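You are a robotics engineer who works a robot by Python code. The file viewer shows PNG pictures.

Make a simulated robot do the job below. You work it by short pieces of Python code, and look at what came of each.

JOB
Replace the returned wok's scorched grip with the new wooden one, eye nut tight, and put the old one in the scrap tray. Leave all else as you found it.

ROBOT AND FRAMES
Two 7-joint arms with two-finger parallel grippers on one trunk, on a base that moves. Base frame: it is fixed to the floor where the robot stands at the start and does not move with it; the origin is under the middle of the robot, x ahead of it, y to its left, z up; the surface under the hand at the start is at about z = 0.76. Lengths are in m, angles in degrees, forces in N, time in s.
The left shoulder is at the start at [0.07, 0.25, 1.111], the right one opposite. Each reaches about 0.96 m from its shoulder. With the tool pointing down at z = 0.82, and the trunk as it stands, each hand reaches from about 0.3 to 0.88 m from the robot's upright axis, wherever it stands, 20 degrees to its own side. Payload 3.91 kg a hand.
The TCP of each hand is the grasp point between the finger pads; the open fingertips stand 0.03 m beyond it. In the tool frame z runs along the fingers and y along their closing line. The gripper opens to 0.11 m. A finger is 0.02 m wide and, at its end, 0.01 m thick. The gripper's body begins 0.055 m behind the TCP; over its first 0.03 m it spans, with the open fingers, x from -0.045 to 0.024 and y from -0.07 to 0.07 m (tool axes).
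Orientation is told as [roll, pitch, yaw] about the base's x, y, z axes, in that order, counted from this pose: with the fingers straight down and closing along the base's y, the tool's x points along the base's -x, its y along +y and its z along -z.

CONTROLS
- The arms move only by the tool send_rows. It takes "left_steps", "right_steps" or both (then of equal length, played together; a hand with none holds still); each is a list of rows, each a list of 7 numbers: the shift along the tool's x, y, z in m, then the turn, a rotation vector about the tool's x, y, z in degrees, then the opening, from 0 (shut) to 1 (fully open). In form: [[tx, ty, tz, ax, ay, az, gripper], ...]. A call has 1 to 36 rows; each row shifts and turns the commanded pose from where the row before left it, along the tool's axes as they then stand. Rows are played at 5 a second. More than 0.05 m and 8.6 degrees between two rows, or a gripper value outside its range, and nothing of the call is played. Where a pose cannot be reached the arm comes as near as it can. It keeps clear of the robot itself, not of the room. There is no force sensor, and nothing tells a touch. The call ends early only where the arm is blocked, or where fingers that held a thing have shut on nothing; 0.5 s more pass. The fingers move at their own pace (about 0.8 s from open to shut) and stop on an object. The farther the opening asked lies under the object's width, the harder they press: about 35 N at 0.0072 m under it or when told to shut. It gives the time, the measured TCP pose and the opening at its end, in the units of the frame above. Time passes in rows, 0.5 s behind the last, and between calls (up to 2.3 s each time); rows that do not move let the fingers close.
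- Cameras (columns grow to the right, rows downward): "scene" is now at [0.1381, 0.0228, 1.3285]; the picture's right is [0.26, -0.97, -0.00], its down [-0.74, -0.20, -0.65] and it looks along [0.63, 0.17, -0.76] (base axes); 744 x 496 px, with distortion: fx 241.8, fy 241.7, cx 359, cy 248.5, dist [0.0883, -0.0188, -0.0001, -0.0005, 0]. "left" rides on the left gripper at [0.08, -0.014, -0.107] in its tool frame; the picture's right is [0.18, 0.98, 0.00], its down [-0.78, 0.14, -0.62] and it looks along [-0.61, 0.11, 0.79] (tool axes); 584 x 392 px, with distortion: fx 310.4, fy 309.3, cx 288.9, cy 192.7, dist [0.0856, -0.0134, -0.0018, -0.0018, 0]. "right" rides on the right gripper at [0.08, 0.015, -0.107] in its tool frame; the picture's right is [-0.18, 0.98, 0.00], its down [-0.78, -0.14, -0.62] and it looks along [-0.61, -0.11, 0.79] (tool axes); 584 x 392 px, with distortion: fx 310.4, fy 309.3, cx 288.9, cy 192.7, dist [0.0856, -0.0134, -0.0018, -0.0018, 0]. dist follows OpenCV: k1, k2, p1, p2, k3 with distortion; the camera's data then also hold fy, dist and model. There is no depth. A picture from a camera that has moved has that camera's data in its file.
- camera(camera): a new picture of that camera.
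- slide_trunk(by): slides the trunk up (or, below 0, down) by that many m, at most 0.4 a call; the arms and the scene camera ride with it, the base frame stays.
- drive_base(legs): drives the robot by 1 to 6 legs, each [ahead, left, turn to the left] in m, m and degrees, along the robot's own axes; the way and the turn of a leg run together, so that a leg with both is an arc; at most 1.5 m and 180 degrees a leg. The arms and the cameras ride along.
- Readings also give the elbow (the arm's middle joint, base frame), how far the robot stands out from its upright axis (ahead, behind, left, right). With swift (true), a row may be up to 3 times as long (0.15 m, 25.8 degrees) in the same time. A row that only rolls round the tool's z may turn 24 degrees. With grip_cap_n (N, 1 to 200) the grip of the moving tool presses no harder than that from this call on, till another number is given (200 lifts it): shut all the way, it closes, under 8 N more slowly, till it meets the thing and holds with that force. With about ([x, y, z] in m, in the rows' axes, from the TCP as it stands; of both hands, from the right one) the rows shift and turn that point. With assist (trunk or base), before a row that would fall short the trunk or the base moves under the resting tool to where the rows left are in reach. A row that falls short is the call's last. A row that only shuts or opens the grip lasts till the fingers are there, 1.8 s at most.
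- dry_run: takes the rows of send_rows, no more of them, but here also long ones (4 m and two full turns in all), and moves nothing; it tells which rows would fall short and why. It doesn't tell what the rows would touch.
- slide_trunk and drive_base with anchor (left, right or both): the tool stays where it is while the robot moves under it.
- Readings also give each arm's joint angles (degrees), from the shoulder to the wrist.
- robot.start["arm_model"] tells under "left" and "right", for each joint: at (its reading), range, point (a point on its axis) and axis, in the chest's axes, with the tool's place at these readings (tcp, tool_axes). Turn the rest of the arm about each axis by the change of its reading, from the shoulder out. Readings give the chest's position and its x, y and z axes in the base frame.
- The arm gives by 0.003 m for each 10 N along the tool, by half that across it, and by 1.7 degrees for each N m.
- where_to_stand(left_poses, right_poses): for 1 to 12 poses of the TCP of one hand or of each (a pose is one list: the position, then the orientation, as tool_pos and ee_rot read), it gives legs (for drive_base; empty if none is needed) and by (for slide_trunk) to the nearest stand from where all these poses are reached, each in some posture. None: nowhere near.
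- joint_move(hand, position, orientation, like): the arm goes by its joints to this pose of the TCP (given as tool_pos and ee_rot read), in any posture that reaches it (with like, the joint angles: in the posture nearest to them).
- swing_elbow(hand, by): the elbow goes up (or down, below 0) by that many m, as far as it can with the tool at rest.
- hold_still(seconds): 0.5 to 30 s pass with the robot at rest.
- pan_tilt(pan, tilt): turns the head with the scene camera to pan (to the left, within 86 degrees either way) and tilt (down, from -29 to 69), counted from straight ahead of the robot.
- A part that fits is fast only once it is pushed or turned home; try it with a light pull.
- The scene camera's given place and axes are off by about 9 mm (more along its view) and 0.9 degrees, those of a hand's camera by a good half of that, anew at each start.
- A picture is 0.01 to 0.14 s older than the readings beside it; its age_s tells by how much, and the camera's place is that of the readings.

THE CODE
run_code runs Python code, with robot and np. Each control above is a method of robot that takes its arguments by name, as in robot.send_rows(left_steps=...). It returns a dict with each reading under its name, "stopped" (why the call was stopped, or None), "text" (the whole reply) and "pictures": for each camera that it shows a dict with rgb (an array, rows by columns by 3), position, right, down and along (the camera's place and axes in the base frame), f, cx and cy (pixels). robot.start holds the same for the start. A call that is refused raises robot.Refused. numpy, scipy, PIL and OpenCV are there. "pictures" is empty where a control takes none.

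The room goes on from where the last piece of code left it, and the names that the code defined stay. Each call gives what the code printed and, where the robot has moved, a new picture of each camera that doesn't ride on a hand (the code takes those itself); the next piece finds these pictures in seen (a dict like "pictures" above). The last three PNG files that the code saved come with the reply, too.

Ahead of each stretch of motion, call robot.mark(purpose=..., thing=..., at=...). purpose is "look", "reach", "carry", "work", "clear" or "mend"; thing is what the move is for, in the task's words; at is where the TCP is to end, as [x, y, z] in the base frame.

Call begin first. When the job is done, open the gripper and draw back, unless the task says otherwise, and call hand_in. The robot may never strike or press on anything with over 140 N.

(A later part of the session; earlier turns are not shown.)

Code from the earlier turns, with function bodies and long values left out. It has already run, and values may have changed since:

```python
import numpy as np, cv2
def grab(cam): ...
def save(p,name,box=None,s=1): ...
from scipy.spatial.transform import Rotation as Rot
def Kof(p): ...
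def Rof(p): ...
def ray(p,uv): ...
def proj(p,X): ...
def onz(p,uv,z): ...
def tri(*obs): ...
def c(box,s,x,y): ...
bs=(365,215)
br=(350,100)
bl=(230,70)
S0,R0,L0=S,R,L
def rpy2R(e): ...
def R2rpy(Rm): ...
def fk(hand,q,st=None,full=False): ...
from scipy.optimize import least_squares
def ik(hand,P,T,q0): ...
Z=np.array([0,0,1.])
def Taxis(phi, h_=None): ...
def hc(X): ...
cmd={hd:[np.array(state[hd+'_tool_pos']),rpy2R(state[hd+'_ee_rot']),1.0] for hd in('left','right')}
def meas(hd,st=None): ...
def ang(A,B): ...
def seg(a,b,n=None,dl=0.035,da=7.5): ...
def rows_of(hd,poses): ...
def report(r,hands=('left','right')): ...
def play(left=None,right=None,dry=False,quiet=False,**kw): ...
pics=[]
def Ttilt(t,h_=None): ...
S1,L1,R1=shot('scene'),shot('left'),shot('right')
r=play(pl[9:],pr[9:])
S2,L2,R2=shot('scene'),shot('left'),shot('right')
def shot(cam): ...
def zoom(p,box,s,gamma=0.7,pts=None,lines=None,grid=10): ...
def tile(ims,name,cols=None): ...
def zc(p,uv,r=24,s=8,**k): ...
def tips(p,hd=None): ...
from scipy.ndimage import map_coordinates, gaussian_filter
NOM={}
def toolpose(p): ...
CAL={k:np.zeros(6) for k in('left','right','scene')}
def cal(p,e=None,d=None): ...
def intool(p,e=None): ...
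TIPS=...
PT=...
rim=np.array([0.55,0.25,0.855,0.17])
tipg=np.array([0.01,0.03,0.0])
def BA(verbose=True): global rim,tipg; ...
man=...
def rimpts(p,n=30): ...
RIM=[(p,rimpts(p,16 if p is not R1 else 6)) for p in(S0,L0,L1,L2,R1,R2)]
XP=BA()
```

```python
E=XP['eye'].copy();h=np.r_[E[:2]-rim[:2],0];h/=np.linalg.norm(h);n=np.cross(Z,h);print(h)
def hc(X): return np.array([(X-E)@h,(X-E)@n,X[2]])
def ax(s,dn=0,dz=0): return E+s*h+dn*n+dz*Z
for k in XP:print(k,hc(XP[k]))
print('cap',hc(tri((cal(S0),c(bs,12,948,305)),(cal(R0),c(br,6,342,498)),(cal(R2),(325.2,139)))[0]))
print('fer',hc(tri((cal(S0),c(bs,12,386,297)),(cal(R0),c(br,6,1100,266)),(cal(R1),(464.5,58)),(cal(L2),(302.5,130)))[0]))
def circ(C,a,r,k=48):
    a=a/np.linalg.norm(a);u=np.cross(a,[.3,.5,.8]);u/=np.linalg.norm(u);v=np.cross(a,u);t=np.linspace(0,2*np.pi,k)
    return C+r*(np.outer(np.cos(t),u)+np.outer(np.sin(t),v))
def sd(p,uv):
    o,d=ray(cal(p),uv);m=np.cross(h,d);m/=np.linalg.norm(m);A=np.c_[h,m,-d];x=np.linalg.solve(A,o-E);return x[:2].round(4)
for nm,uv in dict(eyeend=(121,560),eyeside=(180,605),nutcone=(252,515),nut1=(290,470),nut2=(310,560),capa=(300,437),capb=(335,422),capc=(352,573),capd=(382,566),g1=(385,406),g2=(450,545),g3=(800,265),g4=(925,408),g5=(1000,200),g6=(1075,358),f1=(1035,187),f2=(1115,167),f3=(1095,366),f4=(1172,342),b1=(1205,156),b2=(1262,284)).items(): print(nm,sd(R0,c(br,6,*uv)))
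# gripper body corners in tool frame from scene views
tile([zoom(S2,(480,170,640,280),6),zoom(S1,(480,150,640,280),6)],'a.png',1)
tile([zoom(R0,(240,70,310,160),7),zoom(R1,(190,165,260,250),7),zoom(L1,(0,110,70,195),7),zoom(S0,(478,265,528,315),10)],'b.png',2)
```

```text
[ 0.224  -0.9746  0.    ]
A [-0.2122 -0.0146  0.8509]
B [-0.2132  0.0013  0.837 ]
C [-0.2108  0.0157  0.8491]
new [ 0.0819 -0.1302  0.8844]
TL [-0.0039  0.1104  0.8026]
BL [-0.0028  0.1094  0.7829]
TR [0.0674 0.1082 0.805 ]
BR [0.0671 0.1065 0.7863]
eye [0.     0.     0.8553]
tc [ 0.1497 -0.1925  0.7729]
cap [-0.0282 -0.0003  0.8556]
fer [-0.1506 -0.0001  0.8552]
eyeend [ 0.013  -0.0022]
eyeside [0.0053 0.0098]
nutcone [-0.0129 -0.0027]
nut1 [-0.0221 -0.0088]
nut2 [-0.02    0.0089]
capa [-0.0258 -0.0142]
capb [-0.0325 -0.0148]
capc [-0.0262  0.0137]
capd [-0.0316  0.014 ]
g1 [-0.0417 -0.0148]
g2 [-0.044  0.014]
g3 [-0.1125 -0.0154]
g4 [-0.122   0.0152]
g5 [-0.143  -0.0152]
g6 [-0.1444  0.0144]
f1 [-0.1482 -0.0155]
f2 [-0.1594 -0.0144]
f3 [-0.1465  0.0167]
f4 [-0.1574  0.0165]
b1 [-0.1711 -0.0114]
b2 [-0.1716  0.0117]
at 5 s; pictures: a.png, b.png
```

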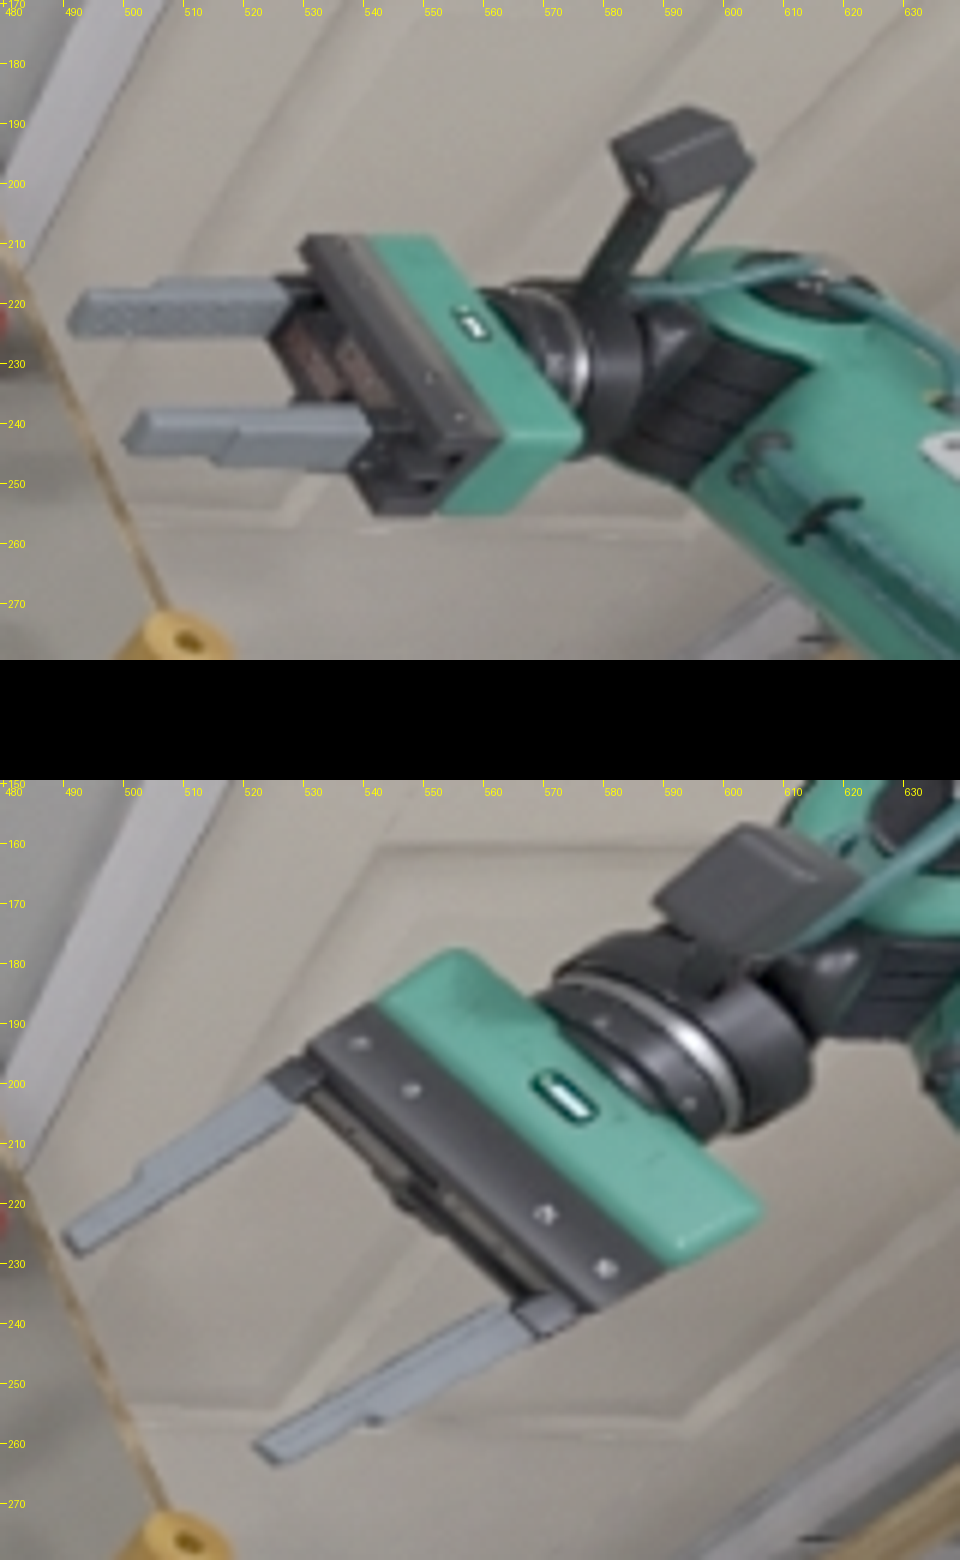

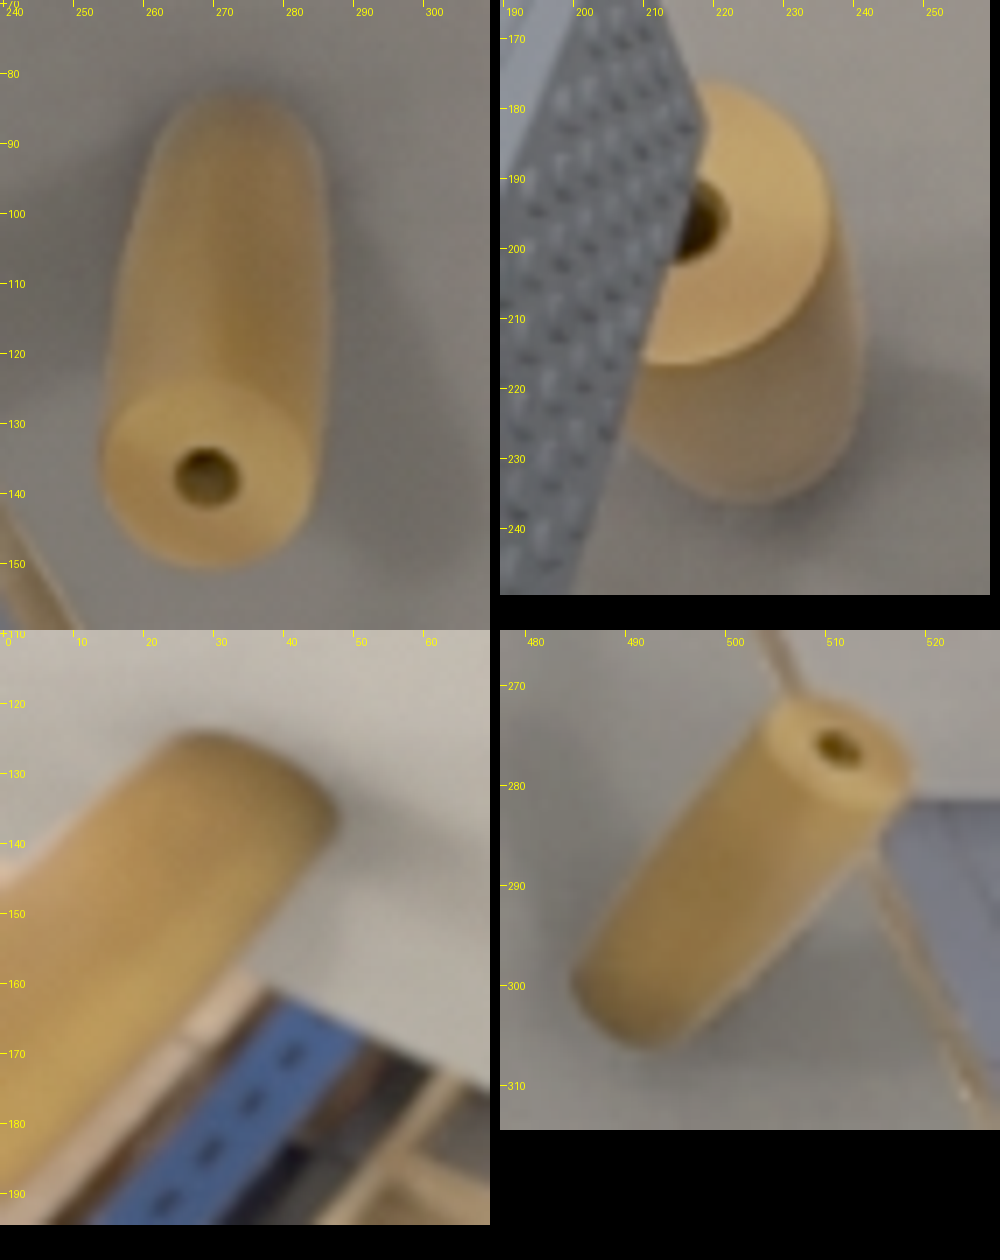

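```python
NG=XP['new'].copy()
def cdist(q,C,a,r,uvs):
    u=proj(q,circ(C,a,r,720));uvs=np.array(uvs);ce=u.mean(0)
    d=np.linalg.norm(u[None]-uvs[:,None],axis=2);i=d.argmin(1);t=u[(i+1)%719]-u[i];t/=np.linalg.norm(t,axis=1)[:,None]+1e-12;e=uvs-u[i]
    return e[:,0]*t[:,1]-e[:,1]*t[:,0]
foot=[(R0,[c((240,70),7,*u) for u in[(175,118),(235,90),(295,115)]]),(R1,[c((190,165),7,u[0]-500,u[1]) for u in[(700,492),(750,503),(810,482)]]),
(L1,[c((0,110),7,u[0],u[1]-630) for u in[(205,732),(270,750),(325,790),(339,820)]]),(S0,[c((478,265),10,u[0]-500,u[1]-630) for u in[(571,985),(595,1027),(645,1050)]])]
for ft in [[f] for f in foot]+[foot]:
    r=least_squares(lambda v:np.concatenate([cdist(cal(p),np.r_[NG[:2],v[0]],Z,0.0142,u) for p,u in ft]),[.77],diff_step=1e-3);print(r.x,r.fun.round(1))
top=[(R0,[c((240,70),7,*u) for u in[(103,470),(210,569),(312,480),(210,382)]]),(R1,[c((190,165),7,u[0]-500,u[1]) for u in[(715,81),(831,210),(680,366)]])]
r=least_squares(lambda v:np.concatenate([cdist(cal(p),NG,Z,v[0],u) for p,u in top]),[.014],diff_step=1e-2);print('top r',r.x,r.fun.round(1))
def scene_in_tool(S,Rp):
    q=cal(S);P,T=Rp['tp'];q['position']=T.T@(q['position']-P)
    for k in('right','down','along'):q[k]=T.T@q[k]
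    return q
def box_lines(q,x,y,z):
    V=np.array([[a,b,c_] for a in x for b in y for c_ in z]);u=proj(q,V)
    return [[u[i],u[j]] for i in range(8) for j in range(i) if bin(i^j).count('1')==1]
ims=[]
for S_,R_,bx in((S2,R2,(480,170,640,280)),(S1,R1,(480,150,640,280))):
    q=scene_in_tool(S_,R_);ims.append(zoom(S_,bx,6,lines=box_lines(q,(-.024,.024),(-.062,.062),(-.1,-.058))))
tile(ims,'a.png',1)
q=scene_in_tool(S2,R2)
for uv in[(688,107),(735,125),(755,165),(610,143)]:
    o,d=ray(q,c((480,170),6,*uv));print([ (o+d*(y-o[1])/d[1]) for y in(0,0.03)])
```

```text
[0.7762] [ 0.3 -0.  -0.2]
[0.7734] [-0.6 -0.1  0.4]
[0.7759] [-0.  -0.3 -0.1  0.5]
[0.7756] [ 0.2 -0.1 -0.1]
[0.7758] [ 0.3  0.1 -0.1 -0.8 -0.4  0.1 -0.  -0.3 -0.1  0.6  0.2 -0.1 -0.2]
top r [0.014] [ 0.3 -0.2 -0.1  0.4 -0.8  0.3  0.1]
[array([ 0.1197,  0.    , -0.095 ]), array([ 0.0984,  0.03  , -0.1262])]
[array([ 0.1127, -0.    , -0.1136]), array([ 0.0908,  0.03  , -0.1461])]
[array([ 0.0968,  0.    , -0.1308]), array([ 0.0737,  0.03  , -0.1646])]
[array([ 0.1061,  0.    , -0.0813]), array([ 0.0837,  0.03  , -0.1115])]
at 5 s; pictures: a.png
```

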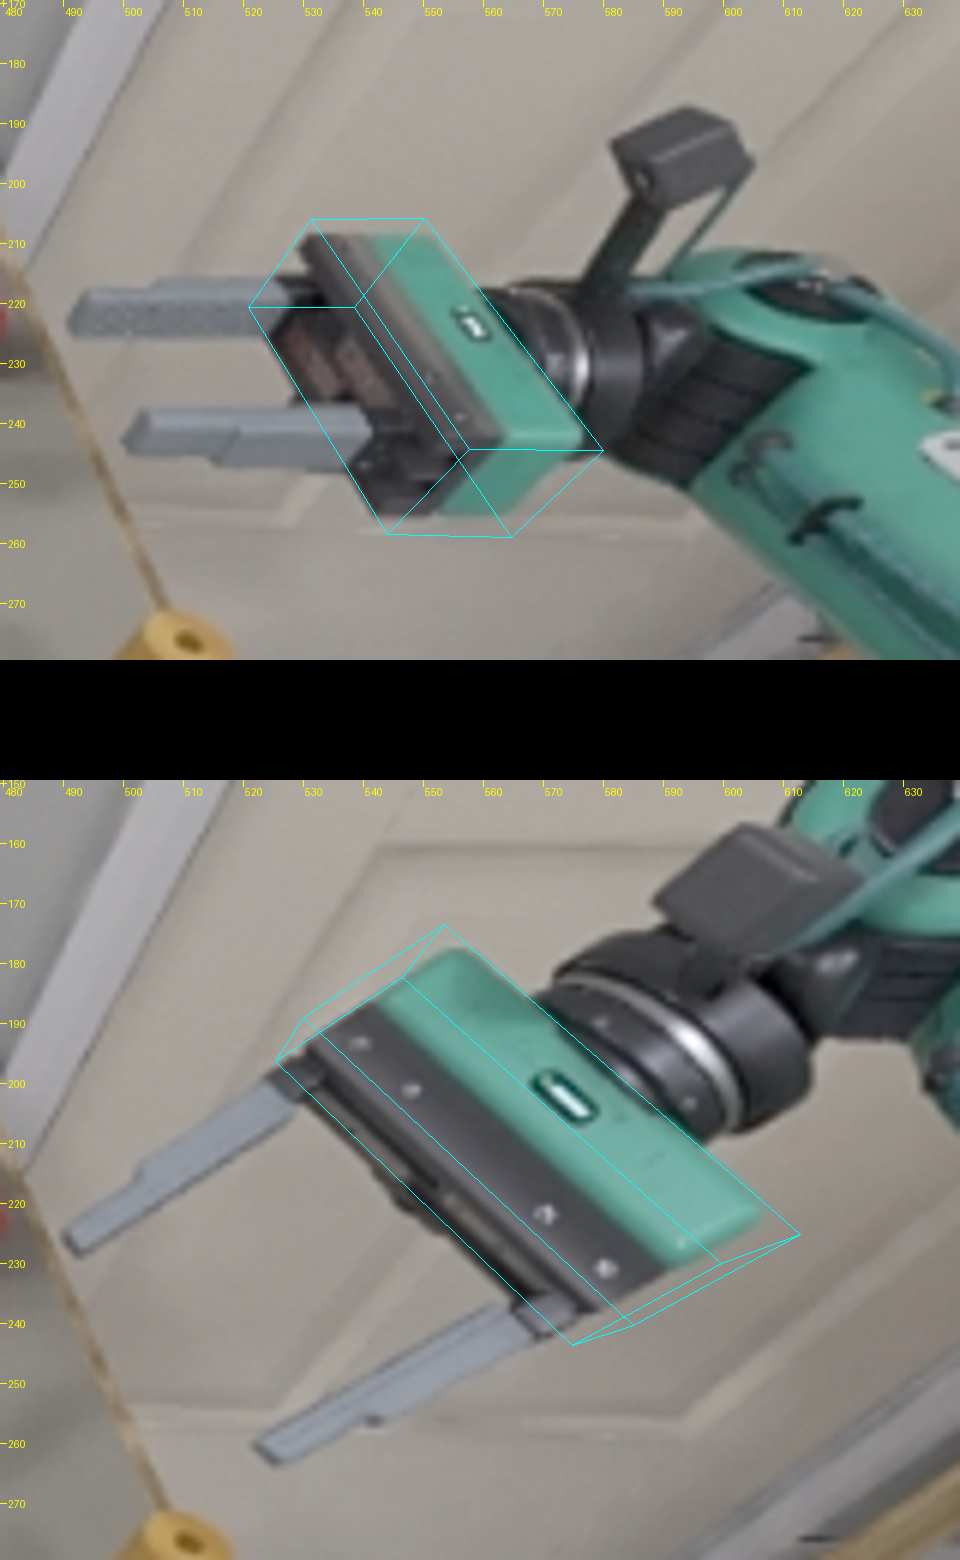

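```python
ZT=0.7758
def truepose(p):
    P,T=p['tp'] if 'tp' in p else toolpose(p);d=p.get('d',np.zeros(6));return P+d[:3],Rot.from_rotvec(d[3:]).as_matrix()@T
for p in(L0,L1,L2,R0,R1,R2):
    P,T=truepose(p);print(p['cam'],((P-p['cmd'][0])*1000).round(1),Rot.from_matrix(T@p['cmd'][1].T).as_rotvec(degrees=True).round(2))
ring=[(R2,[c((270,60),9,*u) for u in[(395,890),(440,825),(530,795),(620,803),(655,855),(605,920),(505,948),(425,930)]]),(R0,[c(br,6,*u) for u in[(131,555),(195,502),(249,540),(183,595)]])]
def ringn(a): return Z*np.cos(np.radians(a))-n*np.sin(np.radians(a))
r=least_squares(lambda v:np.concatenate([cdist(cal(p),E,ringn(v[0]-100),v[1],u) for p,u in ring]),[100,.011],diff_step=1e-2);print(r.x-[100,0],r.fun.round(1))
parts=[(-.017,.009),(-.0255,.009),(-.0255,.014),(-.032,.014),(-.1435,.0143),(-.146,.0165),(-.158,.0165),(-.172,.012)]
def ov(p,box,s,extra=[],parts=parts):
    q=cal(p);return zoom(p,box,s,lines=[proj(q,circ(ax(a),h,b)) for a,b in parts]+[proj(q,e) for e in extra])
ex=[circ(E,ringn(r.x[0]-100),r.x[1])]
tile([ov(R2,(285,60,365,180),8,ex),ov(L2,(255,85,335,220),7,ex)],'a.png');ov(R0,(360,110,584,210),6,ex).save('b.png')
```

```text
left [-0.9  0.4 -0.9] [-0.03  0.01 -0.06]
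left [ 1.  -2.5 -1.5] [ 0.16 -0.15 -0.16]
left [-0.4 -1.6 -1.3] [ 0.01 -0.05 -0.19]
right [-0.4 -0.2 -0.3] [-0.01  0.    0.05]
right [-0.5 -1.1  0.4] [-0.08  0.    0.05]
right [-1.5 -1.3  1. ] [-0.13  0.06  0.06]
[1.5951 0.0116] [ 0.  -0.9 -1.1 -1.2  0.3  0.4  0.3  0.7  0.2  0.1  0.4  0.2]
at 5 s; pictures: a.png, b.png
```

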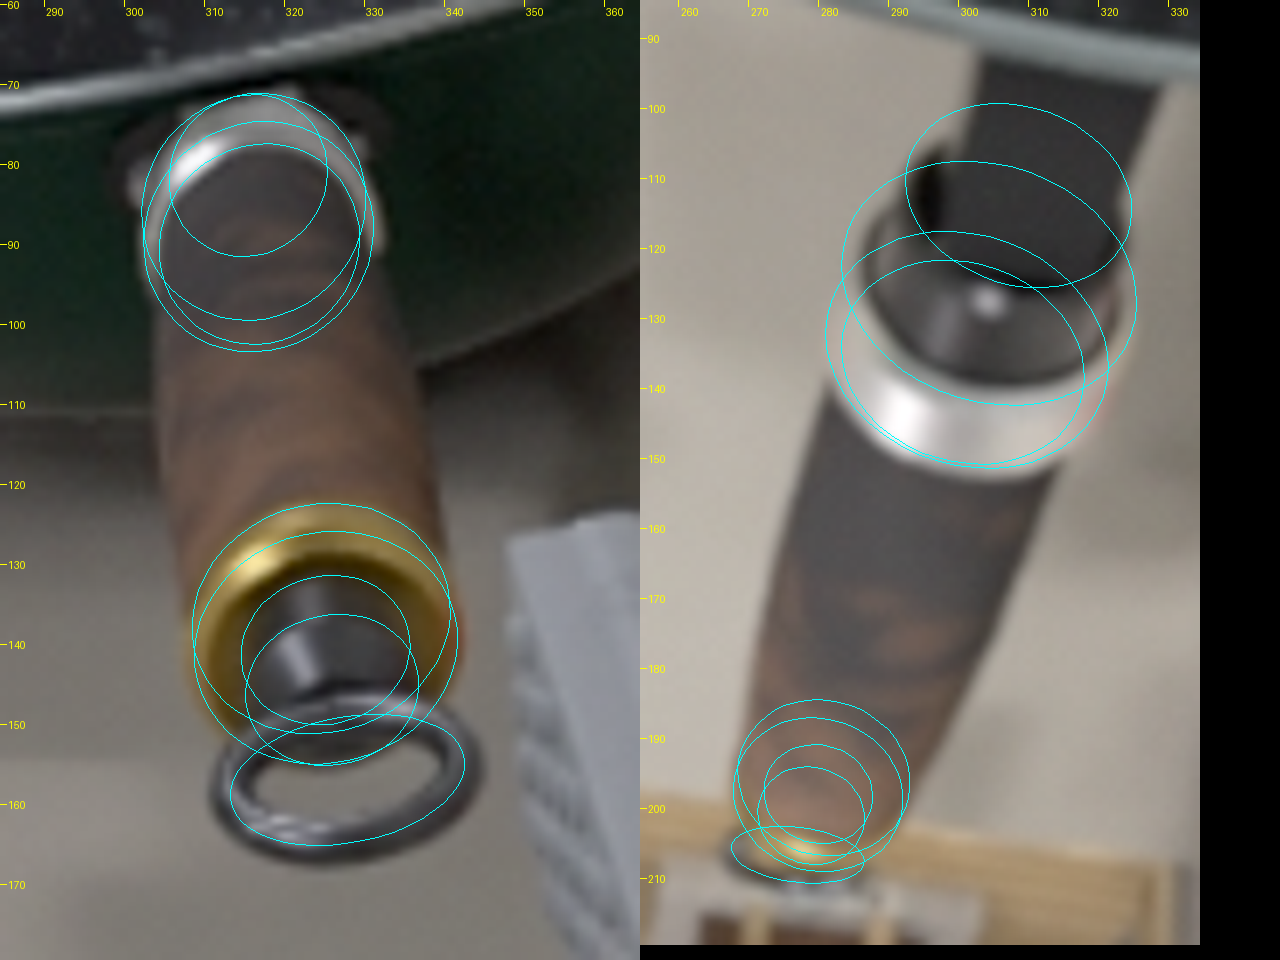

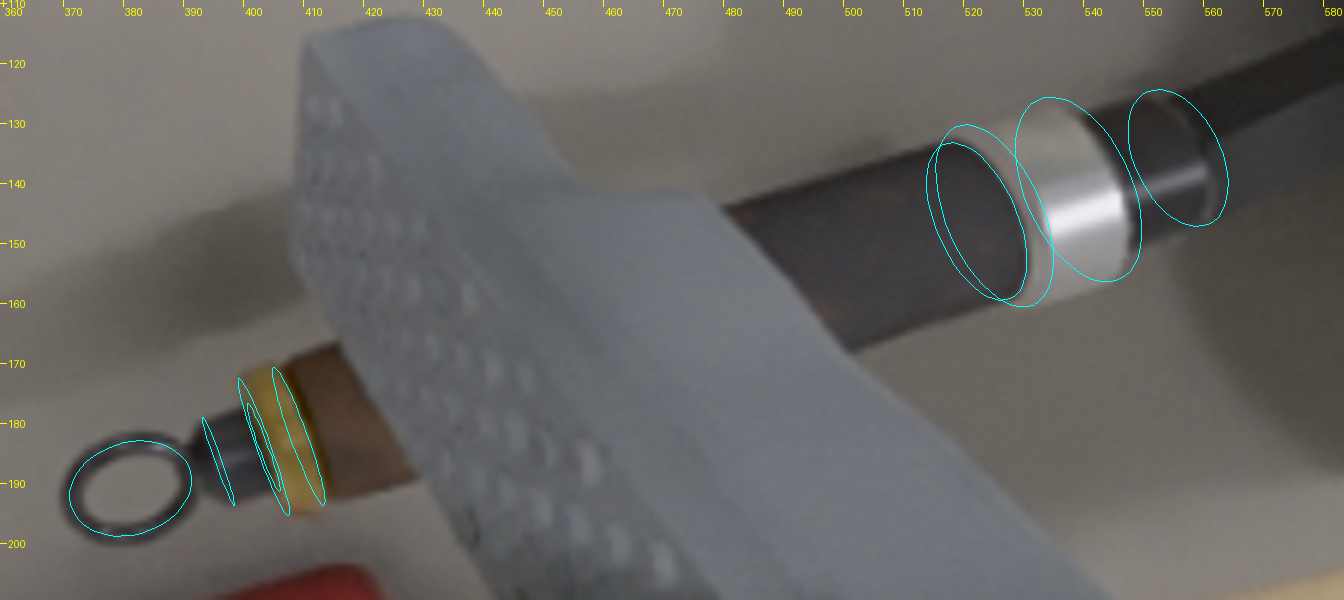

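```python
cmd['left'][0]=cmd['left'][0]+[0,-0.0015,-0.0013];cmd['right'][0]=cmd['right'][0]+[-0.0008,-0.001,0.0005]
cmd['left'][1]=Rot.from_rotvec([0.05,-0.06,-0.15],degrees=True).as_matrix()@cmd['left'][1]
cmd['right'][1]=Rot.from_rotvec([-0.08,0.02,0.05],degrees=True).as_matrix()@cmd['right'][1]
def lerp(a,b,s,sr=None,sg=None):
    sr=s if sr is None else sr;sg=s if sg is None else sg
    return [a[0]+(b[0]-a[0])*s,a[1]@Rot.from_rotvec(Rot.from_matrix(a[1].T@b[1]).as_rotvec()*sr).as_matrix(),a[2]+(b[2]-a[2])*sg]
def bez(pts,s):
    pts=[np.array(p,float) for p in pts]
    while len(pts)>1:pts=[a+(b-a)*s for a,b in zip(pts,pts[1:])]
    return pts[0]
def curve(a,b,ctrl,n,rot=(0,1),grip=(0,1),ease=0.5):
    out=[]
    for t in np.arange(1,n+1)/n:
        s=(1-ease)*t+ease*(3*t*t-2*t**3)
        q=lerp(a,b,s,np.clip((t-rot[0])/(rot[1]-rot[0]),0,1),np.clip((t-grip[0])/(grip[1]-grip[0]),0,1));q[0]=bez([a[0]]+ctrl+[b[0]],s);out.append(q)
    return out
def G(p,g): return [p[0],p[1],g]
fl=lambda v:[round(float(x),4) for x in v]
TL=Ttilt(30);LG=[ax(-0.1695,0,0.847-E[2])-0.03*TL[:,2],TL,0.4]
pl=curve(cmd['left'],LG,[LG[0]-0.05*TL[:,2]],7,rot=(0,.7))+[G(LG,g) for g in(0.3,0.22,0.15,0,0)]
Rb=[ax(0.055),Taxis(1.5),0.3]
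pr=curve(cmd['right'],Rb,[ax(0.085,0,0.015)],12)
robot.mark(purpose='reach',thing="eye nut (right hand) and wok's neck (left hand)",at=fl(ax(0.02)))
r=play(pl,pr)
S3,L3,R3=shot('scene'),shot('left'),shot('right')
save(L3,'l.png',None,2);save(R3,'r.png',None,2)
ov(R3,(230,50,350,200),7,ex).save('a.png')
```

```text
t 7.7 stopped None chest [0.0051, -0.0003, 1.1102]
left [0.5896 0.0794 0.8731] [-0.1, -30.1, -76.9] w 0.024 err(tool,mm) [-1.4 -0.6  0.7] [ 0.02 -0.1  -0.13] q [67.8, 39.2, -71.8, 104.5, 82.6, -68.6, -16.6] elb [0.3711, 0.4885, 0.9962]
right [ 0.6429 -0.1517  0.855 ] [-89.7, 1.6, -167.1] w 0.033 err(tool,mm) [-0.4  0.3  0.8] [-0.3   0.05 -0.1 ] q [61.6, 38.7, -78.5, 66.2, -14.1, 75.8, -17.0] elb [0.3574, -0.4858, 0.9611]
at 8 s; pictures: scene, l.png, r.png, a.png
```

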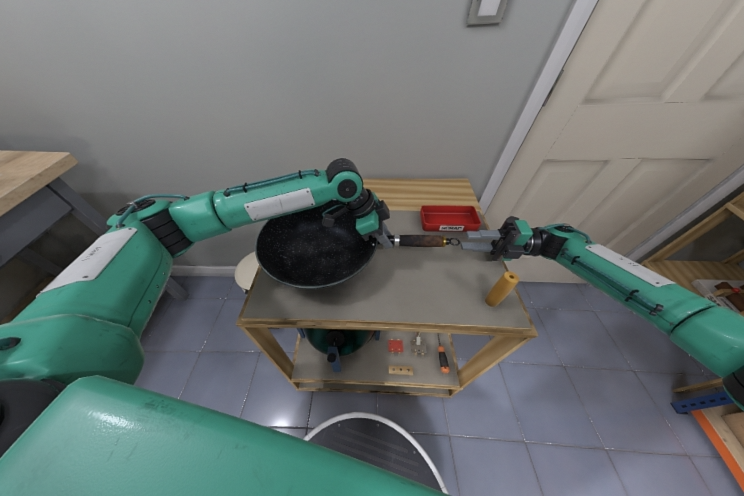

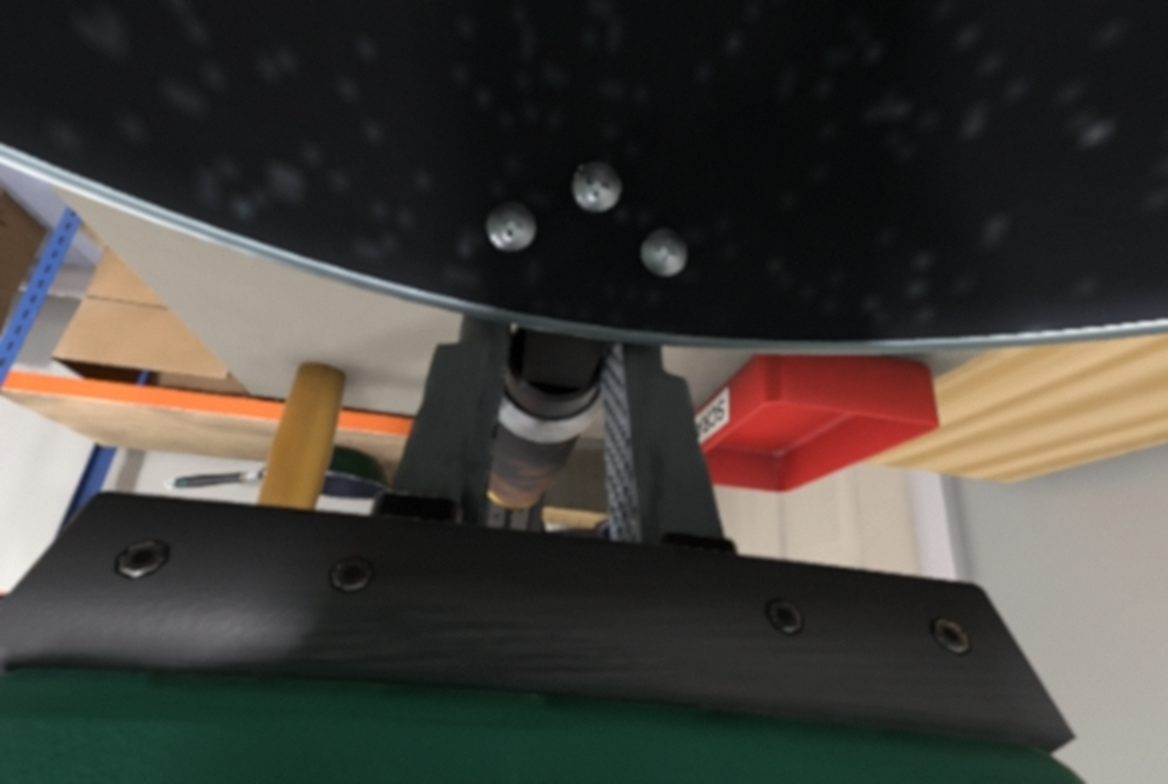

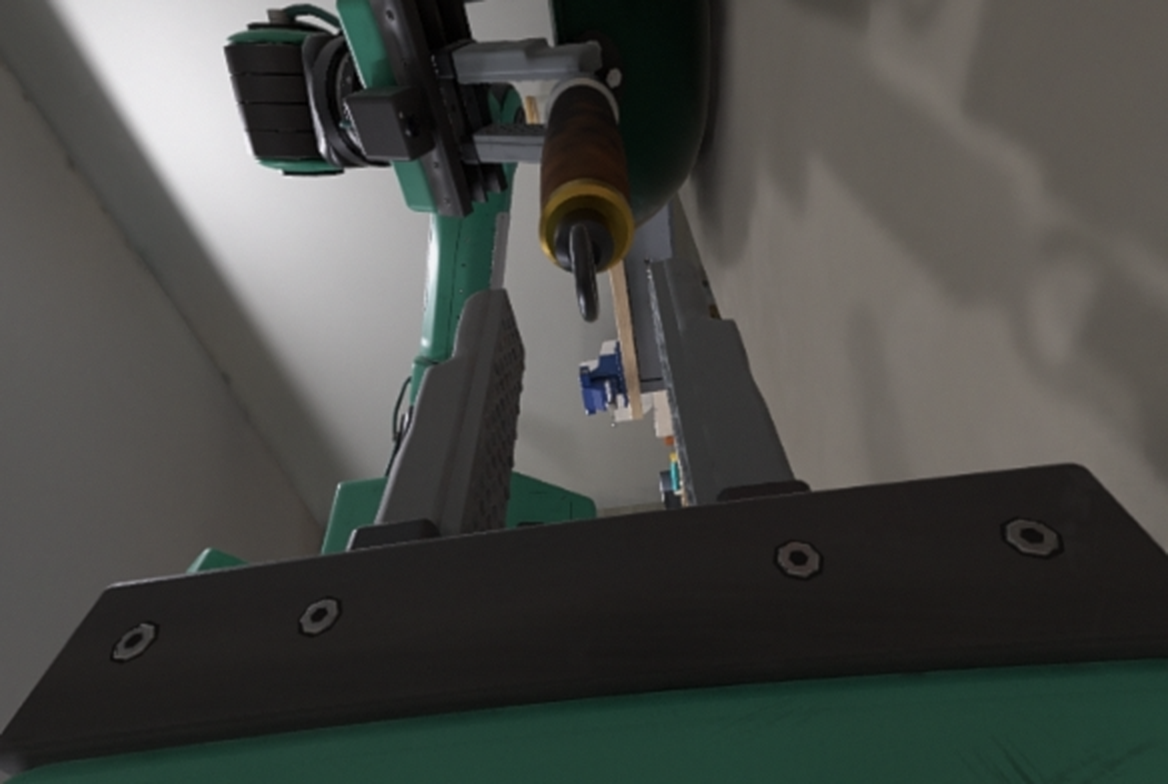

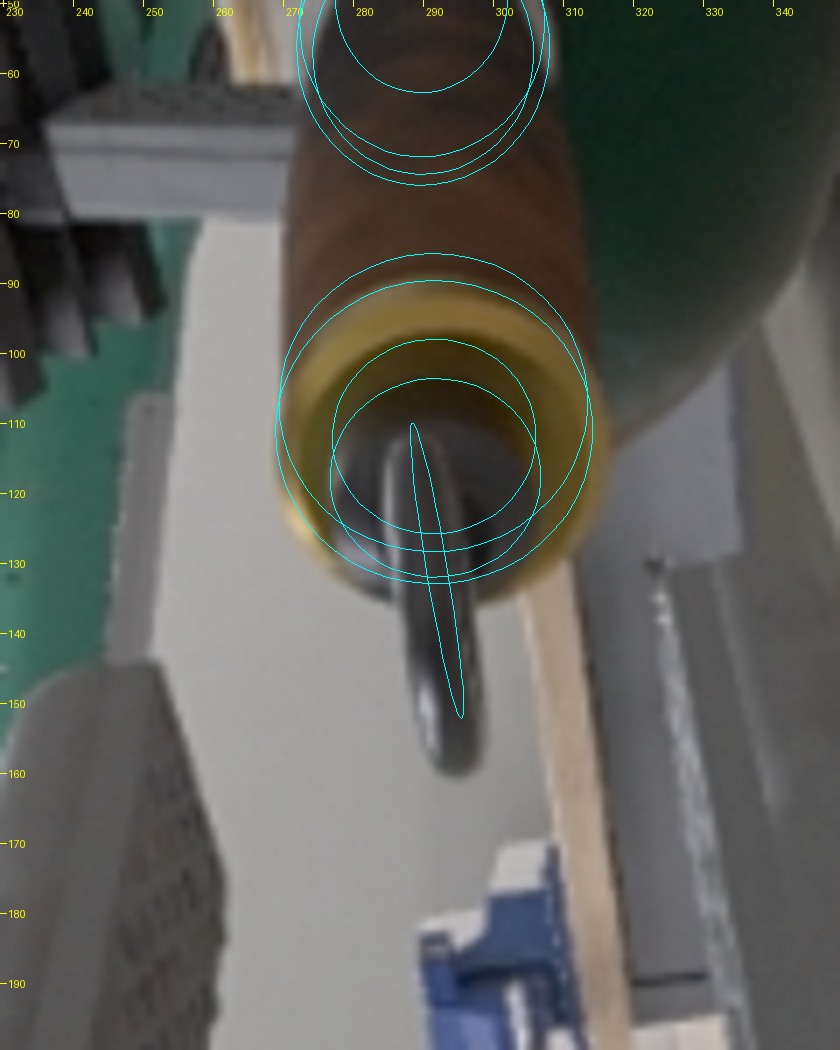

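```python
def gray(p): return cv2.cvtColor(p['rgb'],cv2.COLOR_RGB2GRAY).astype(np.float32)
def shift(pa,pb,box):
    A=gaussian_filter(gray(pa),0.7);B=gaussian_filter(gray(pb),0.7);vv,uu=np.mgrid[box[1]:box[3],box[0]:box[2]];a=A[vv,uu]
    r=least_squares(lambda x:(map_coordinates(B,[vv+x[1]-10,uu+x[0]-10],order=3).astype(float)*x[2]+x[3]-10-a).ravel(),[10,10,1,10],diff_step=1e-3);return (r.x[:2]-10).round(2)
for nm,b in dict(cap=(432,233,450,248),eye=(448,235,460,247),grip=(402,232,430,248),label=(436,222,467,231),new=(498,270,520,292),rimL=(252,235,264,262),rimF=(295,282,330,292),tabl=(232,315,260,335)).items():print(nm,shift(S2,S3,b))
print(proj(cal(L3),[XP[k] for k in 'ABC'])*2+1)
tile([ov(R3,(255,20,335,165),7,ex),ov(L3,(230,150,320,270),7,ex)],'a.png')
P,T=truepose(R3);print(hc(P))
```

```text
cap [0.2  0.63]
eye [0.37 0.81]
grip [-0.45  0.59]
label [-0.03 -0.24]
new [ 0.12 -0.08]
rimL [-0.06 -0.25]
rimF [-0.18 -0.27]
tabl [-0.01 -0.  ]
[[516.4331 229.123 ]
 [604.4458 181.2458]
 [668.927  251.3102]]
[0.055  0.0004 0.8561]
at 8 s; pictures: a.png
```

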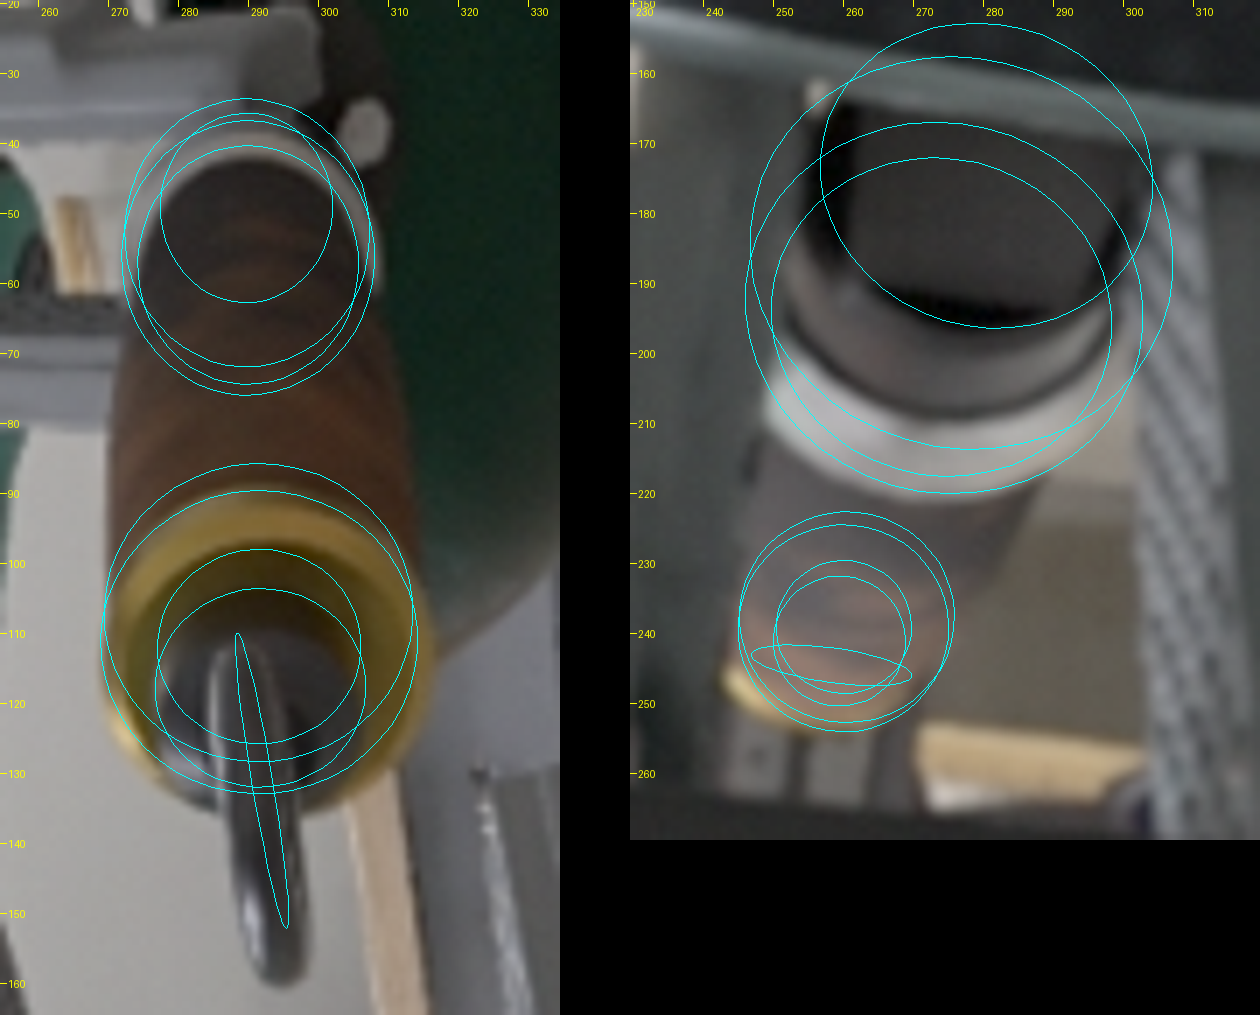

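```python
F=ax(-0.15,-0.0016);E=ax(0.0003,-0.0025);h=(E-F)/np.linalg.norm(E-F);n=np.cross(Z,h);print(E,h)
def A(s,phi,g,dn=0,dz=0): return [ax(s,dn,dz),Taxis(phi),g]
def roll(s0,s1,p0,p1,g,steps=None,g1=None,**k):
    if steps is None:
        m=int(np.ceil(abs(p1-p0)/23.5+0.8));w=np.ones(m);w[0]=w[-1]=0.6
    else:w=np.array(steps,float)
    t=np.cumsum(w)/w.sum();g1=g if g1 is None else g1
    return [A(s0+(s1-s0)*x,p0+(p1-p0)*x,g+(g1-g)*x,**k) for x in t]
app=curve(cmd['right'],A(0.020,1.5,0.14),[ax(0.04)],4)+[A(0.020,1.5,0)]
st1=roll(0.020,0.0207,1.5,165,0,[6,12,18,23,23,23,23,22,14])
play(None,app+st1,dry=True)
r=play(None,app)
R4=shot('right');S4=shot('scene');L4=shot('left')
ov(R4,(220,40,380,260),5,[circ(E,Z,.0116)]).save('a.png')
```

```text
[ 0.6288 -0.0996  0.8553] [ 0.2182 -0.9759  0.    ]
every row is in reach
t 9.3 stopped None chest [0.0051, -0.0002, 1.1103]
left [0.5896 0.0795 0.8731] [-0.1, -30.2, -76.9] w 0.024 err(tool,mm) [-1.3 -0.5  0.6] [ 0.02 -0.2  -0.13] q [67.8, 39.2, -71.8, 104.5, 82.5, -68.6, -16.6] elb [0.3704, 0.4872, 0.9958]
right [ 0.6338 -0.118   0.8547] [-89.9, 1.7, -167.5] w 0.0041 err(tool,mm) [0.9 0.6 1. ] [-0.1  0.1 -0.2] q [61.5, 37.9, -79.7, 70.2, -13.5, 70.4, -17.4] elb [0.3583, -0.4817, 0.9592]
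at 9 s; pictures: scene, a.png
```

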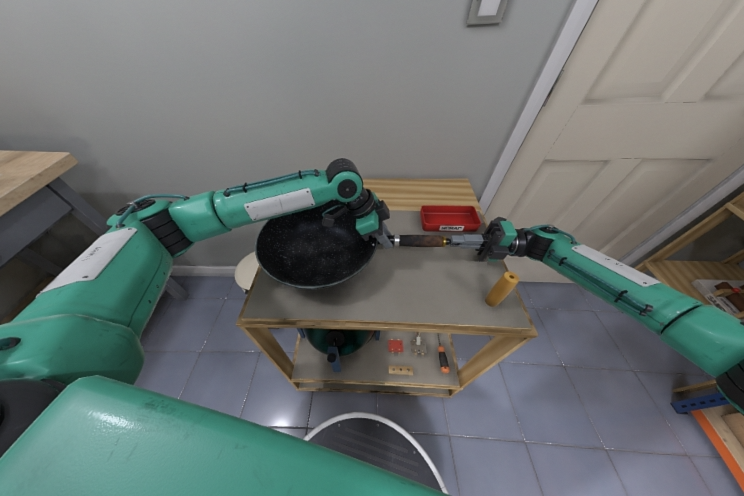

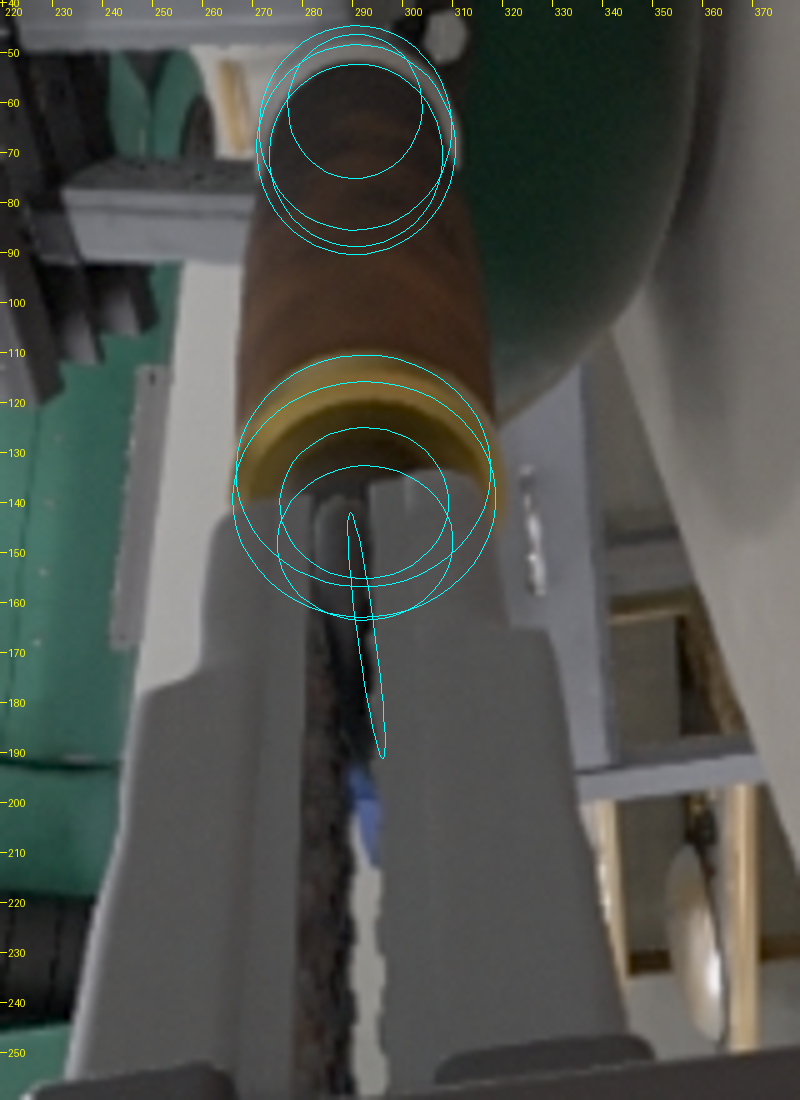

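```python
robot.mark(purpose='work',thing="eye nut",at=fl(ax(0.021)))
r=play(None,roll(0.020,0.020,1.5,35,0,[6,12,15]))
R5=shot('right');S5=shot('scene');L5=shot('left')
print('wok in left cam',shift(L3,L4,(230,70,350,145)),shift(L3,L5,(230,70,350,145)),shift(L3,L5,(20,60,120,130)),shift(L3,L5,(470,40,570,175)))
save(R5,'r.png',None,2)
```

```text
t 10.3 stopped None chest [0.0049, -0.0002, 1.1103]
left [0.5895 0.0793 0.8729] [-0.1, -30.1, -77.0] w 0.024 err(tool,mm) [-1.3 -0.7  0.9] [ 0.07 -0.1  -0.05] q [67.8, 39.1, -71.8, 104.5, 82.5, -68.6, -16.6] elb [0.3697, 0.4901, 0.9951]
right [ 0.6335 -0.1184  0.8547] [-90.0, 35.2, -167.6] w 0.0041 err(tool,mm) [0.1 0.8 0.7] [-0.12  0.17 -0.2 ] q [57.0, 37.0, -71.4, 70.2, -20.2, 71.5, -46.9] elb [0.3473, -0.4766, 0.9376]
wok in left cam [0.11 0.05] [0.1  0.09] [-0.11  0.19] [0.41 0.04]
at 10 s; pictures: scene, r.png
```

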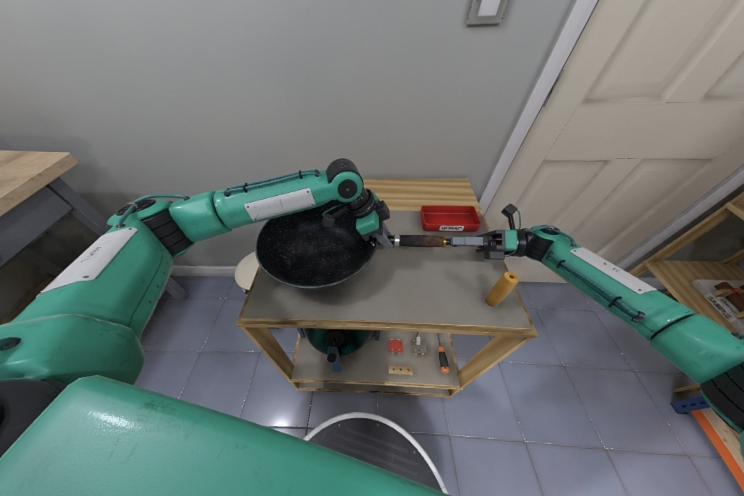

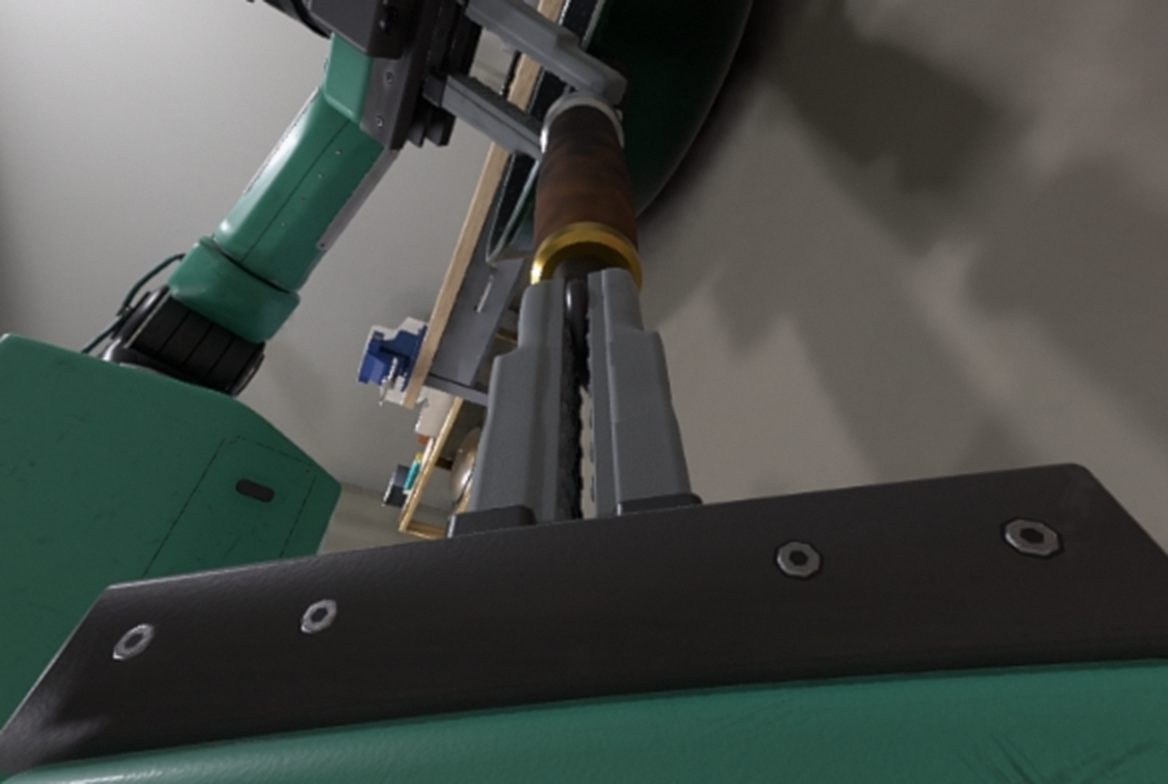

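```python
try:
    r=play(None,roll(0.020,0.0207,35,165,0,[16,23,23,23,23,15]))
except robot.Refused as e: print(e)
R6=shot('right');S6=shot('scene');L6=shot('left')
def wokshift(L): print('wok in left cam',shift(L3,L,(230,70,350,145)),shift(L3,L,(20,60,120,130)),shift(L3,L,(470,40,570,175)),'tray',shift(L3,L,(370,180,475,240)))
wokshift(L6)
save(R6,'r.png',None,2)
tile([zoom(p,(250,35,335,205),5) for p in(R4,R5,R6)],'a.png')
tile([zoom(p,(420,225,490,255),14) for p in(S4,S6)],'b.png',1)
```

```text
row 2 steps farther than a row can; nothing moved
wok in left cam [0.1  0.09] [-0.12  0.19] [0.38 0.04] tray [0.2  0.17]
at 10 s; pictures: scene, r.png, a.png, b.png
```

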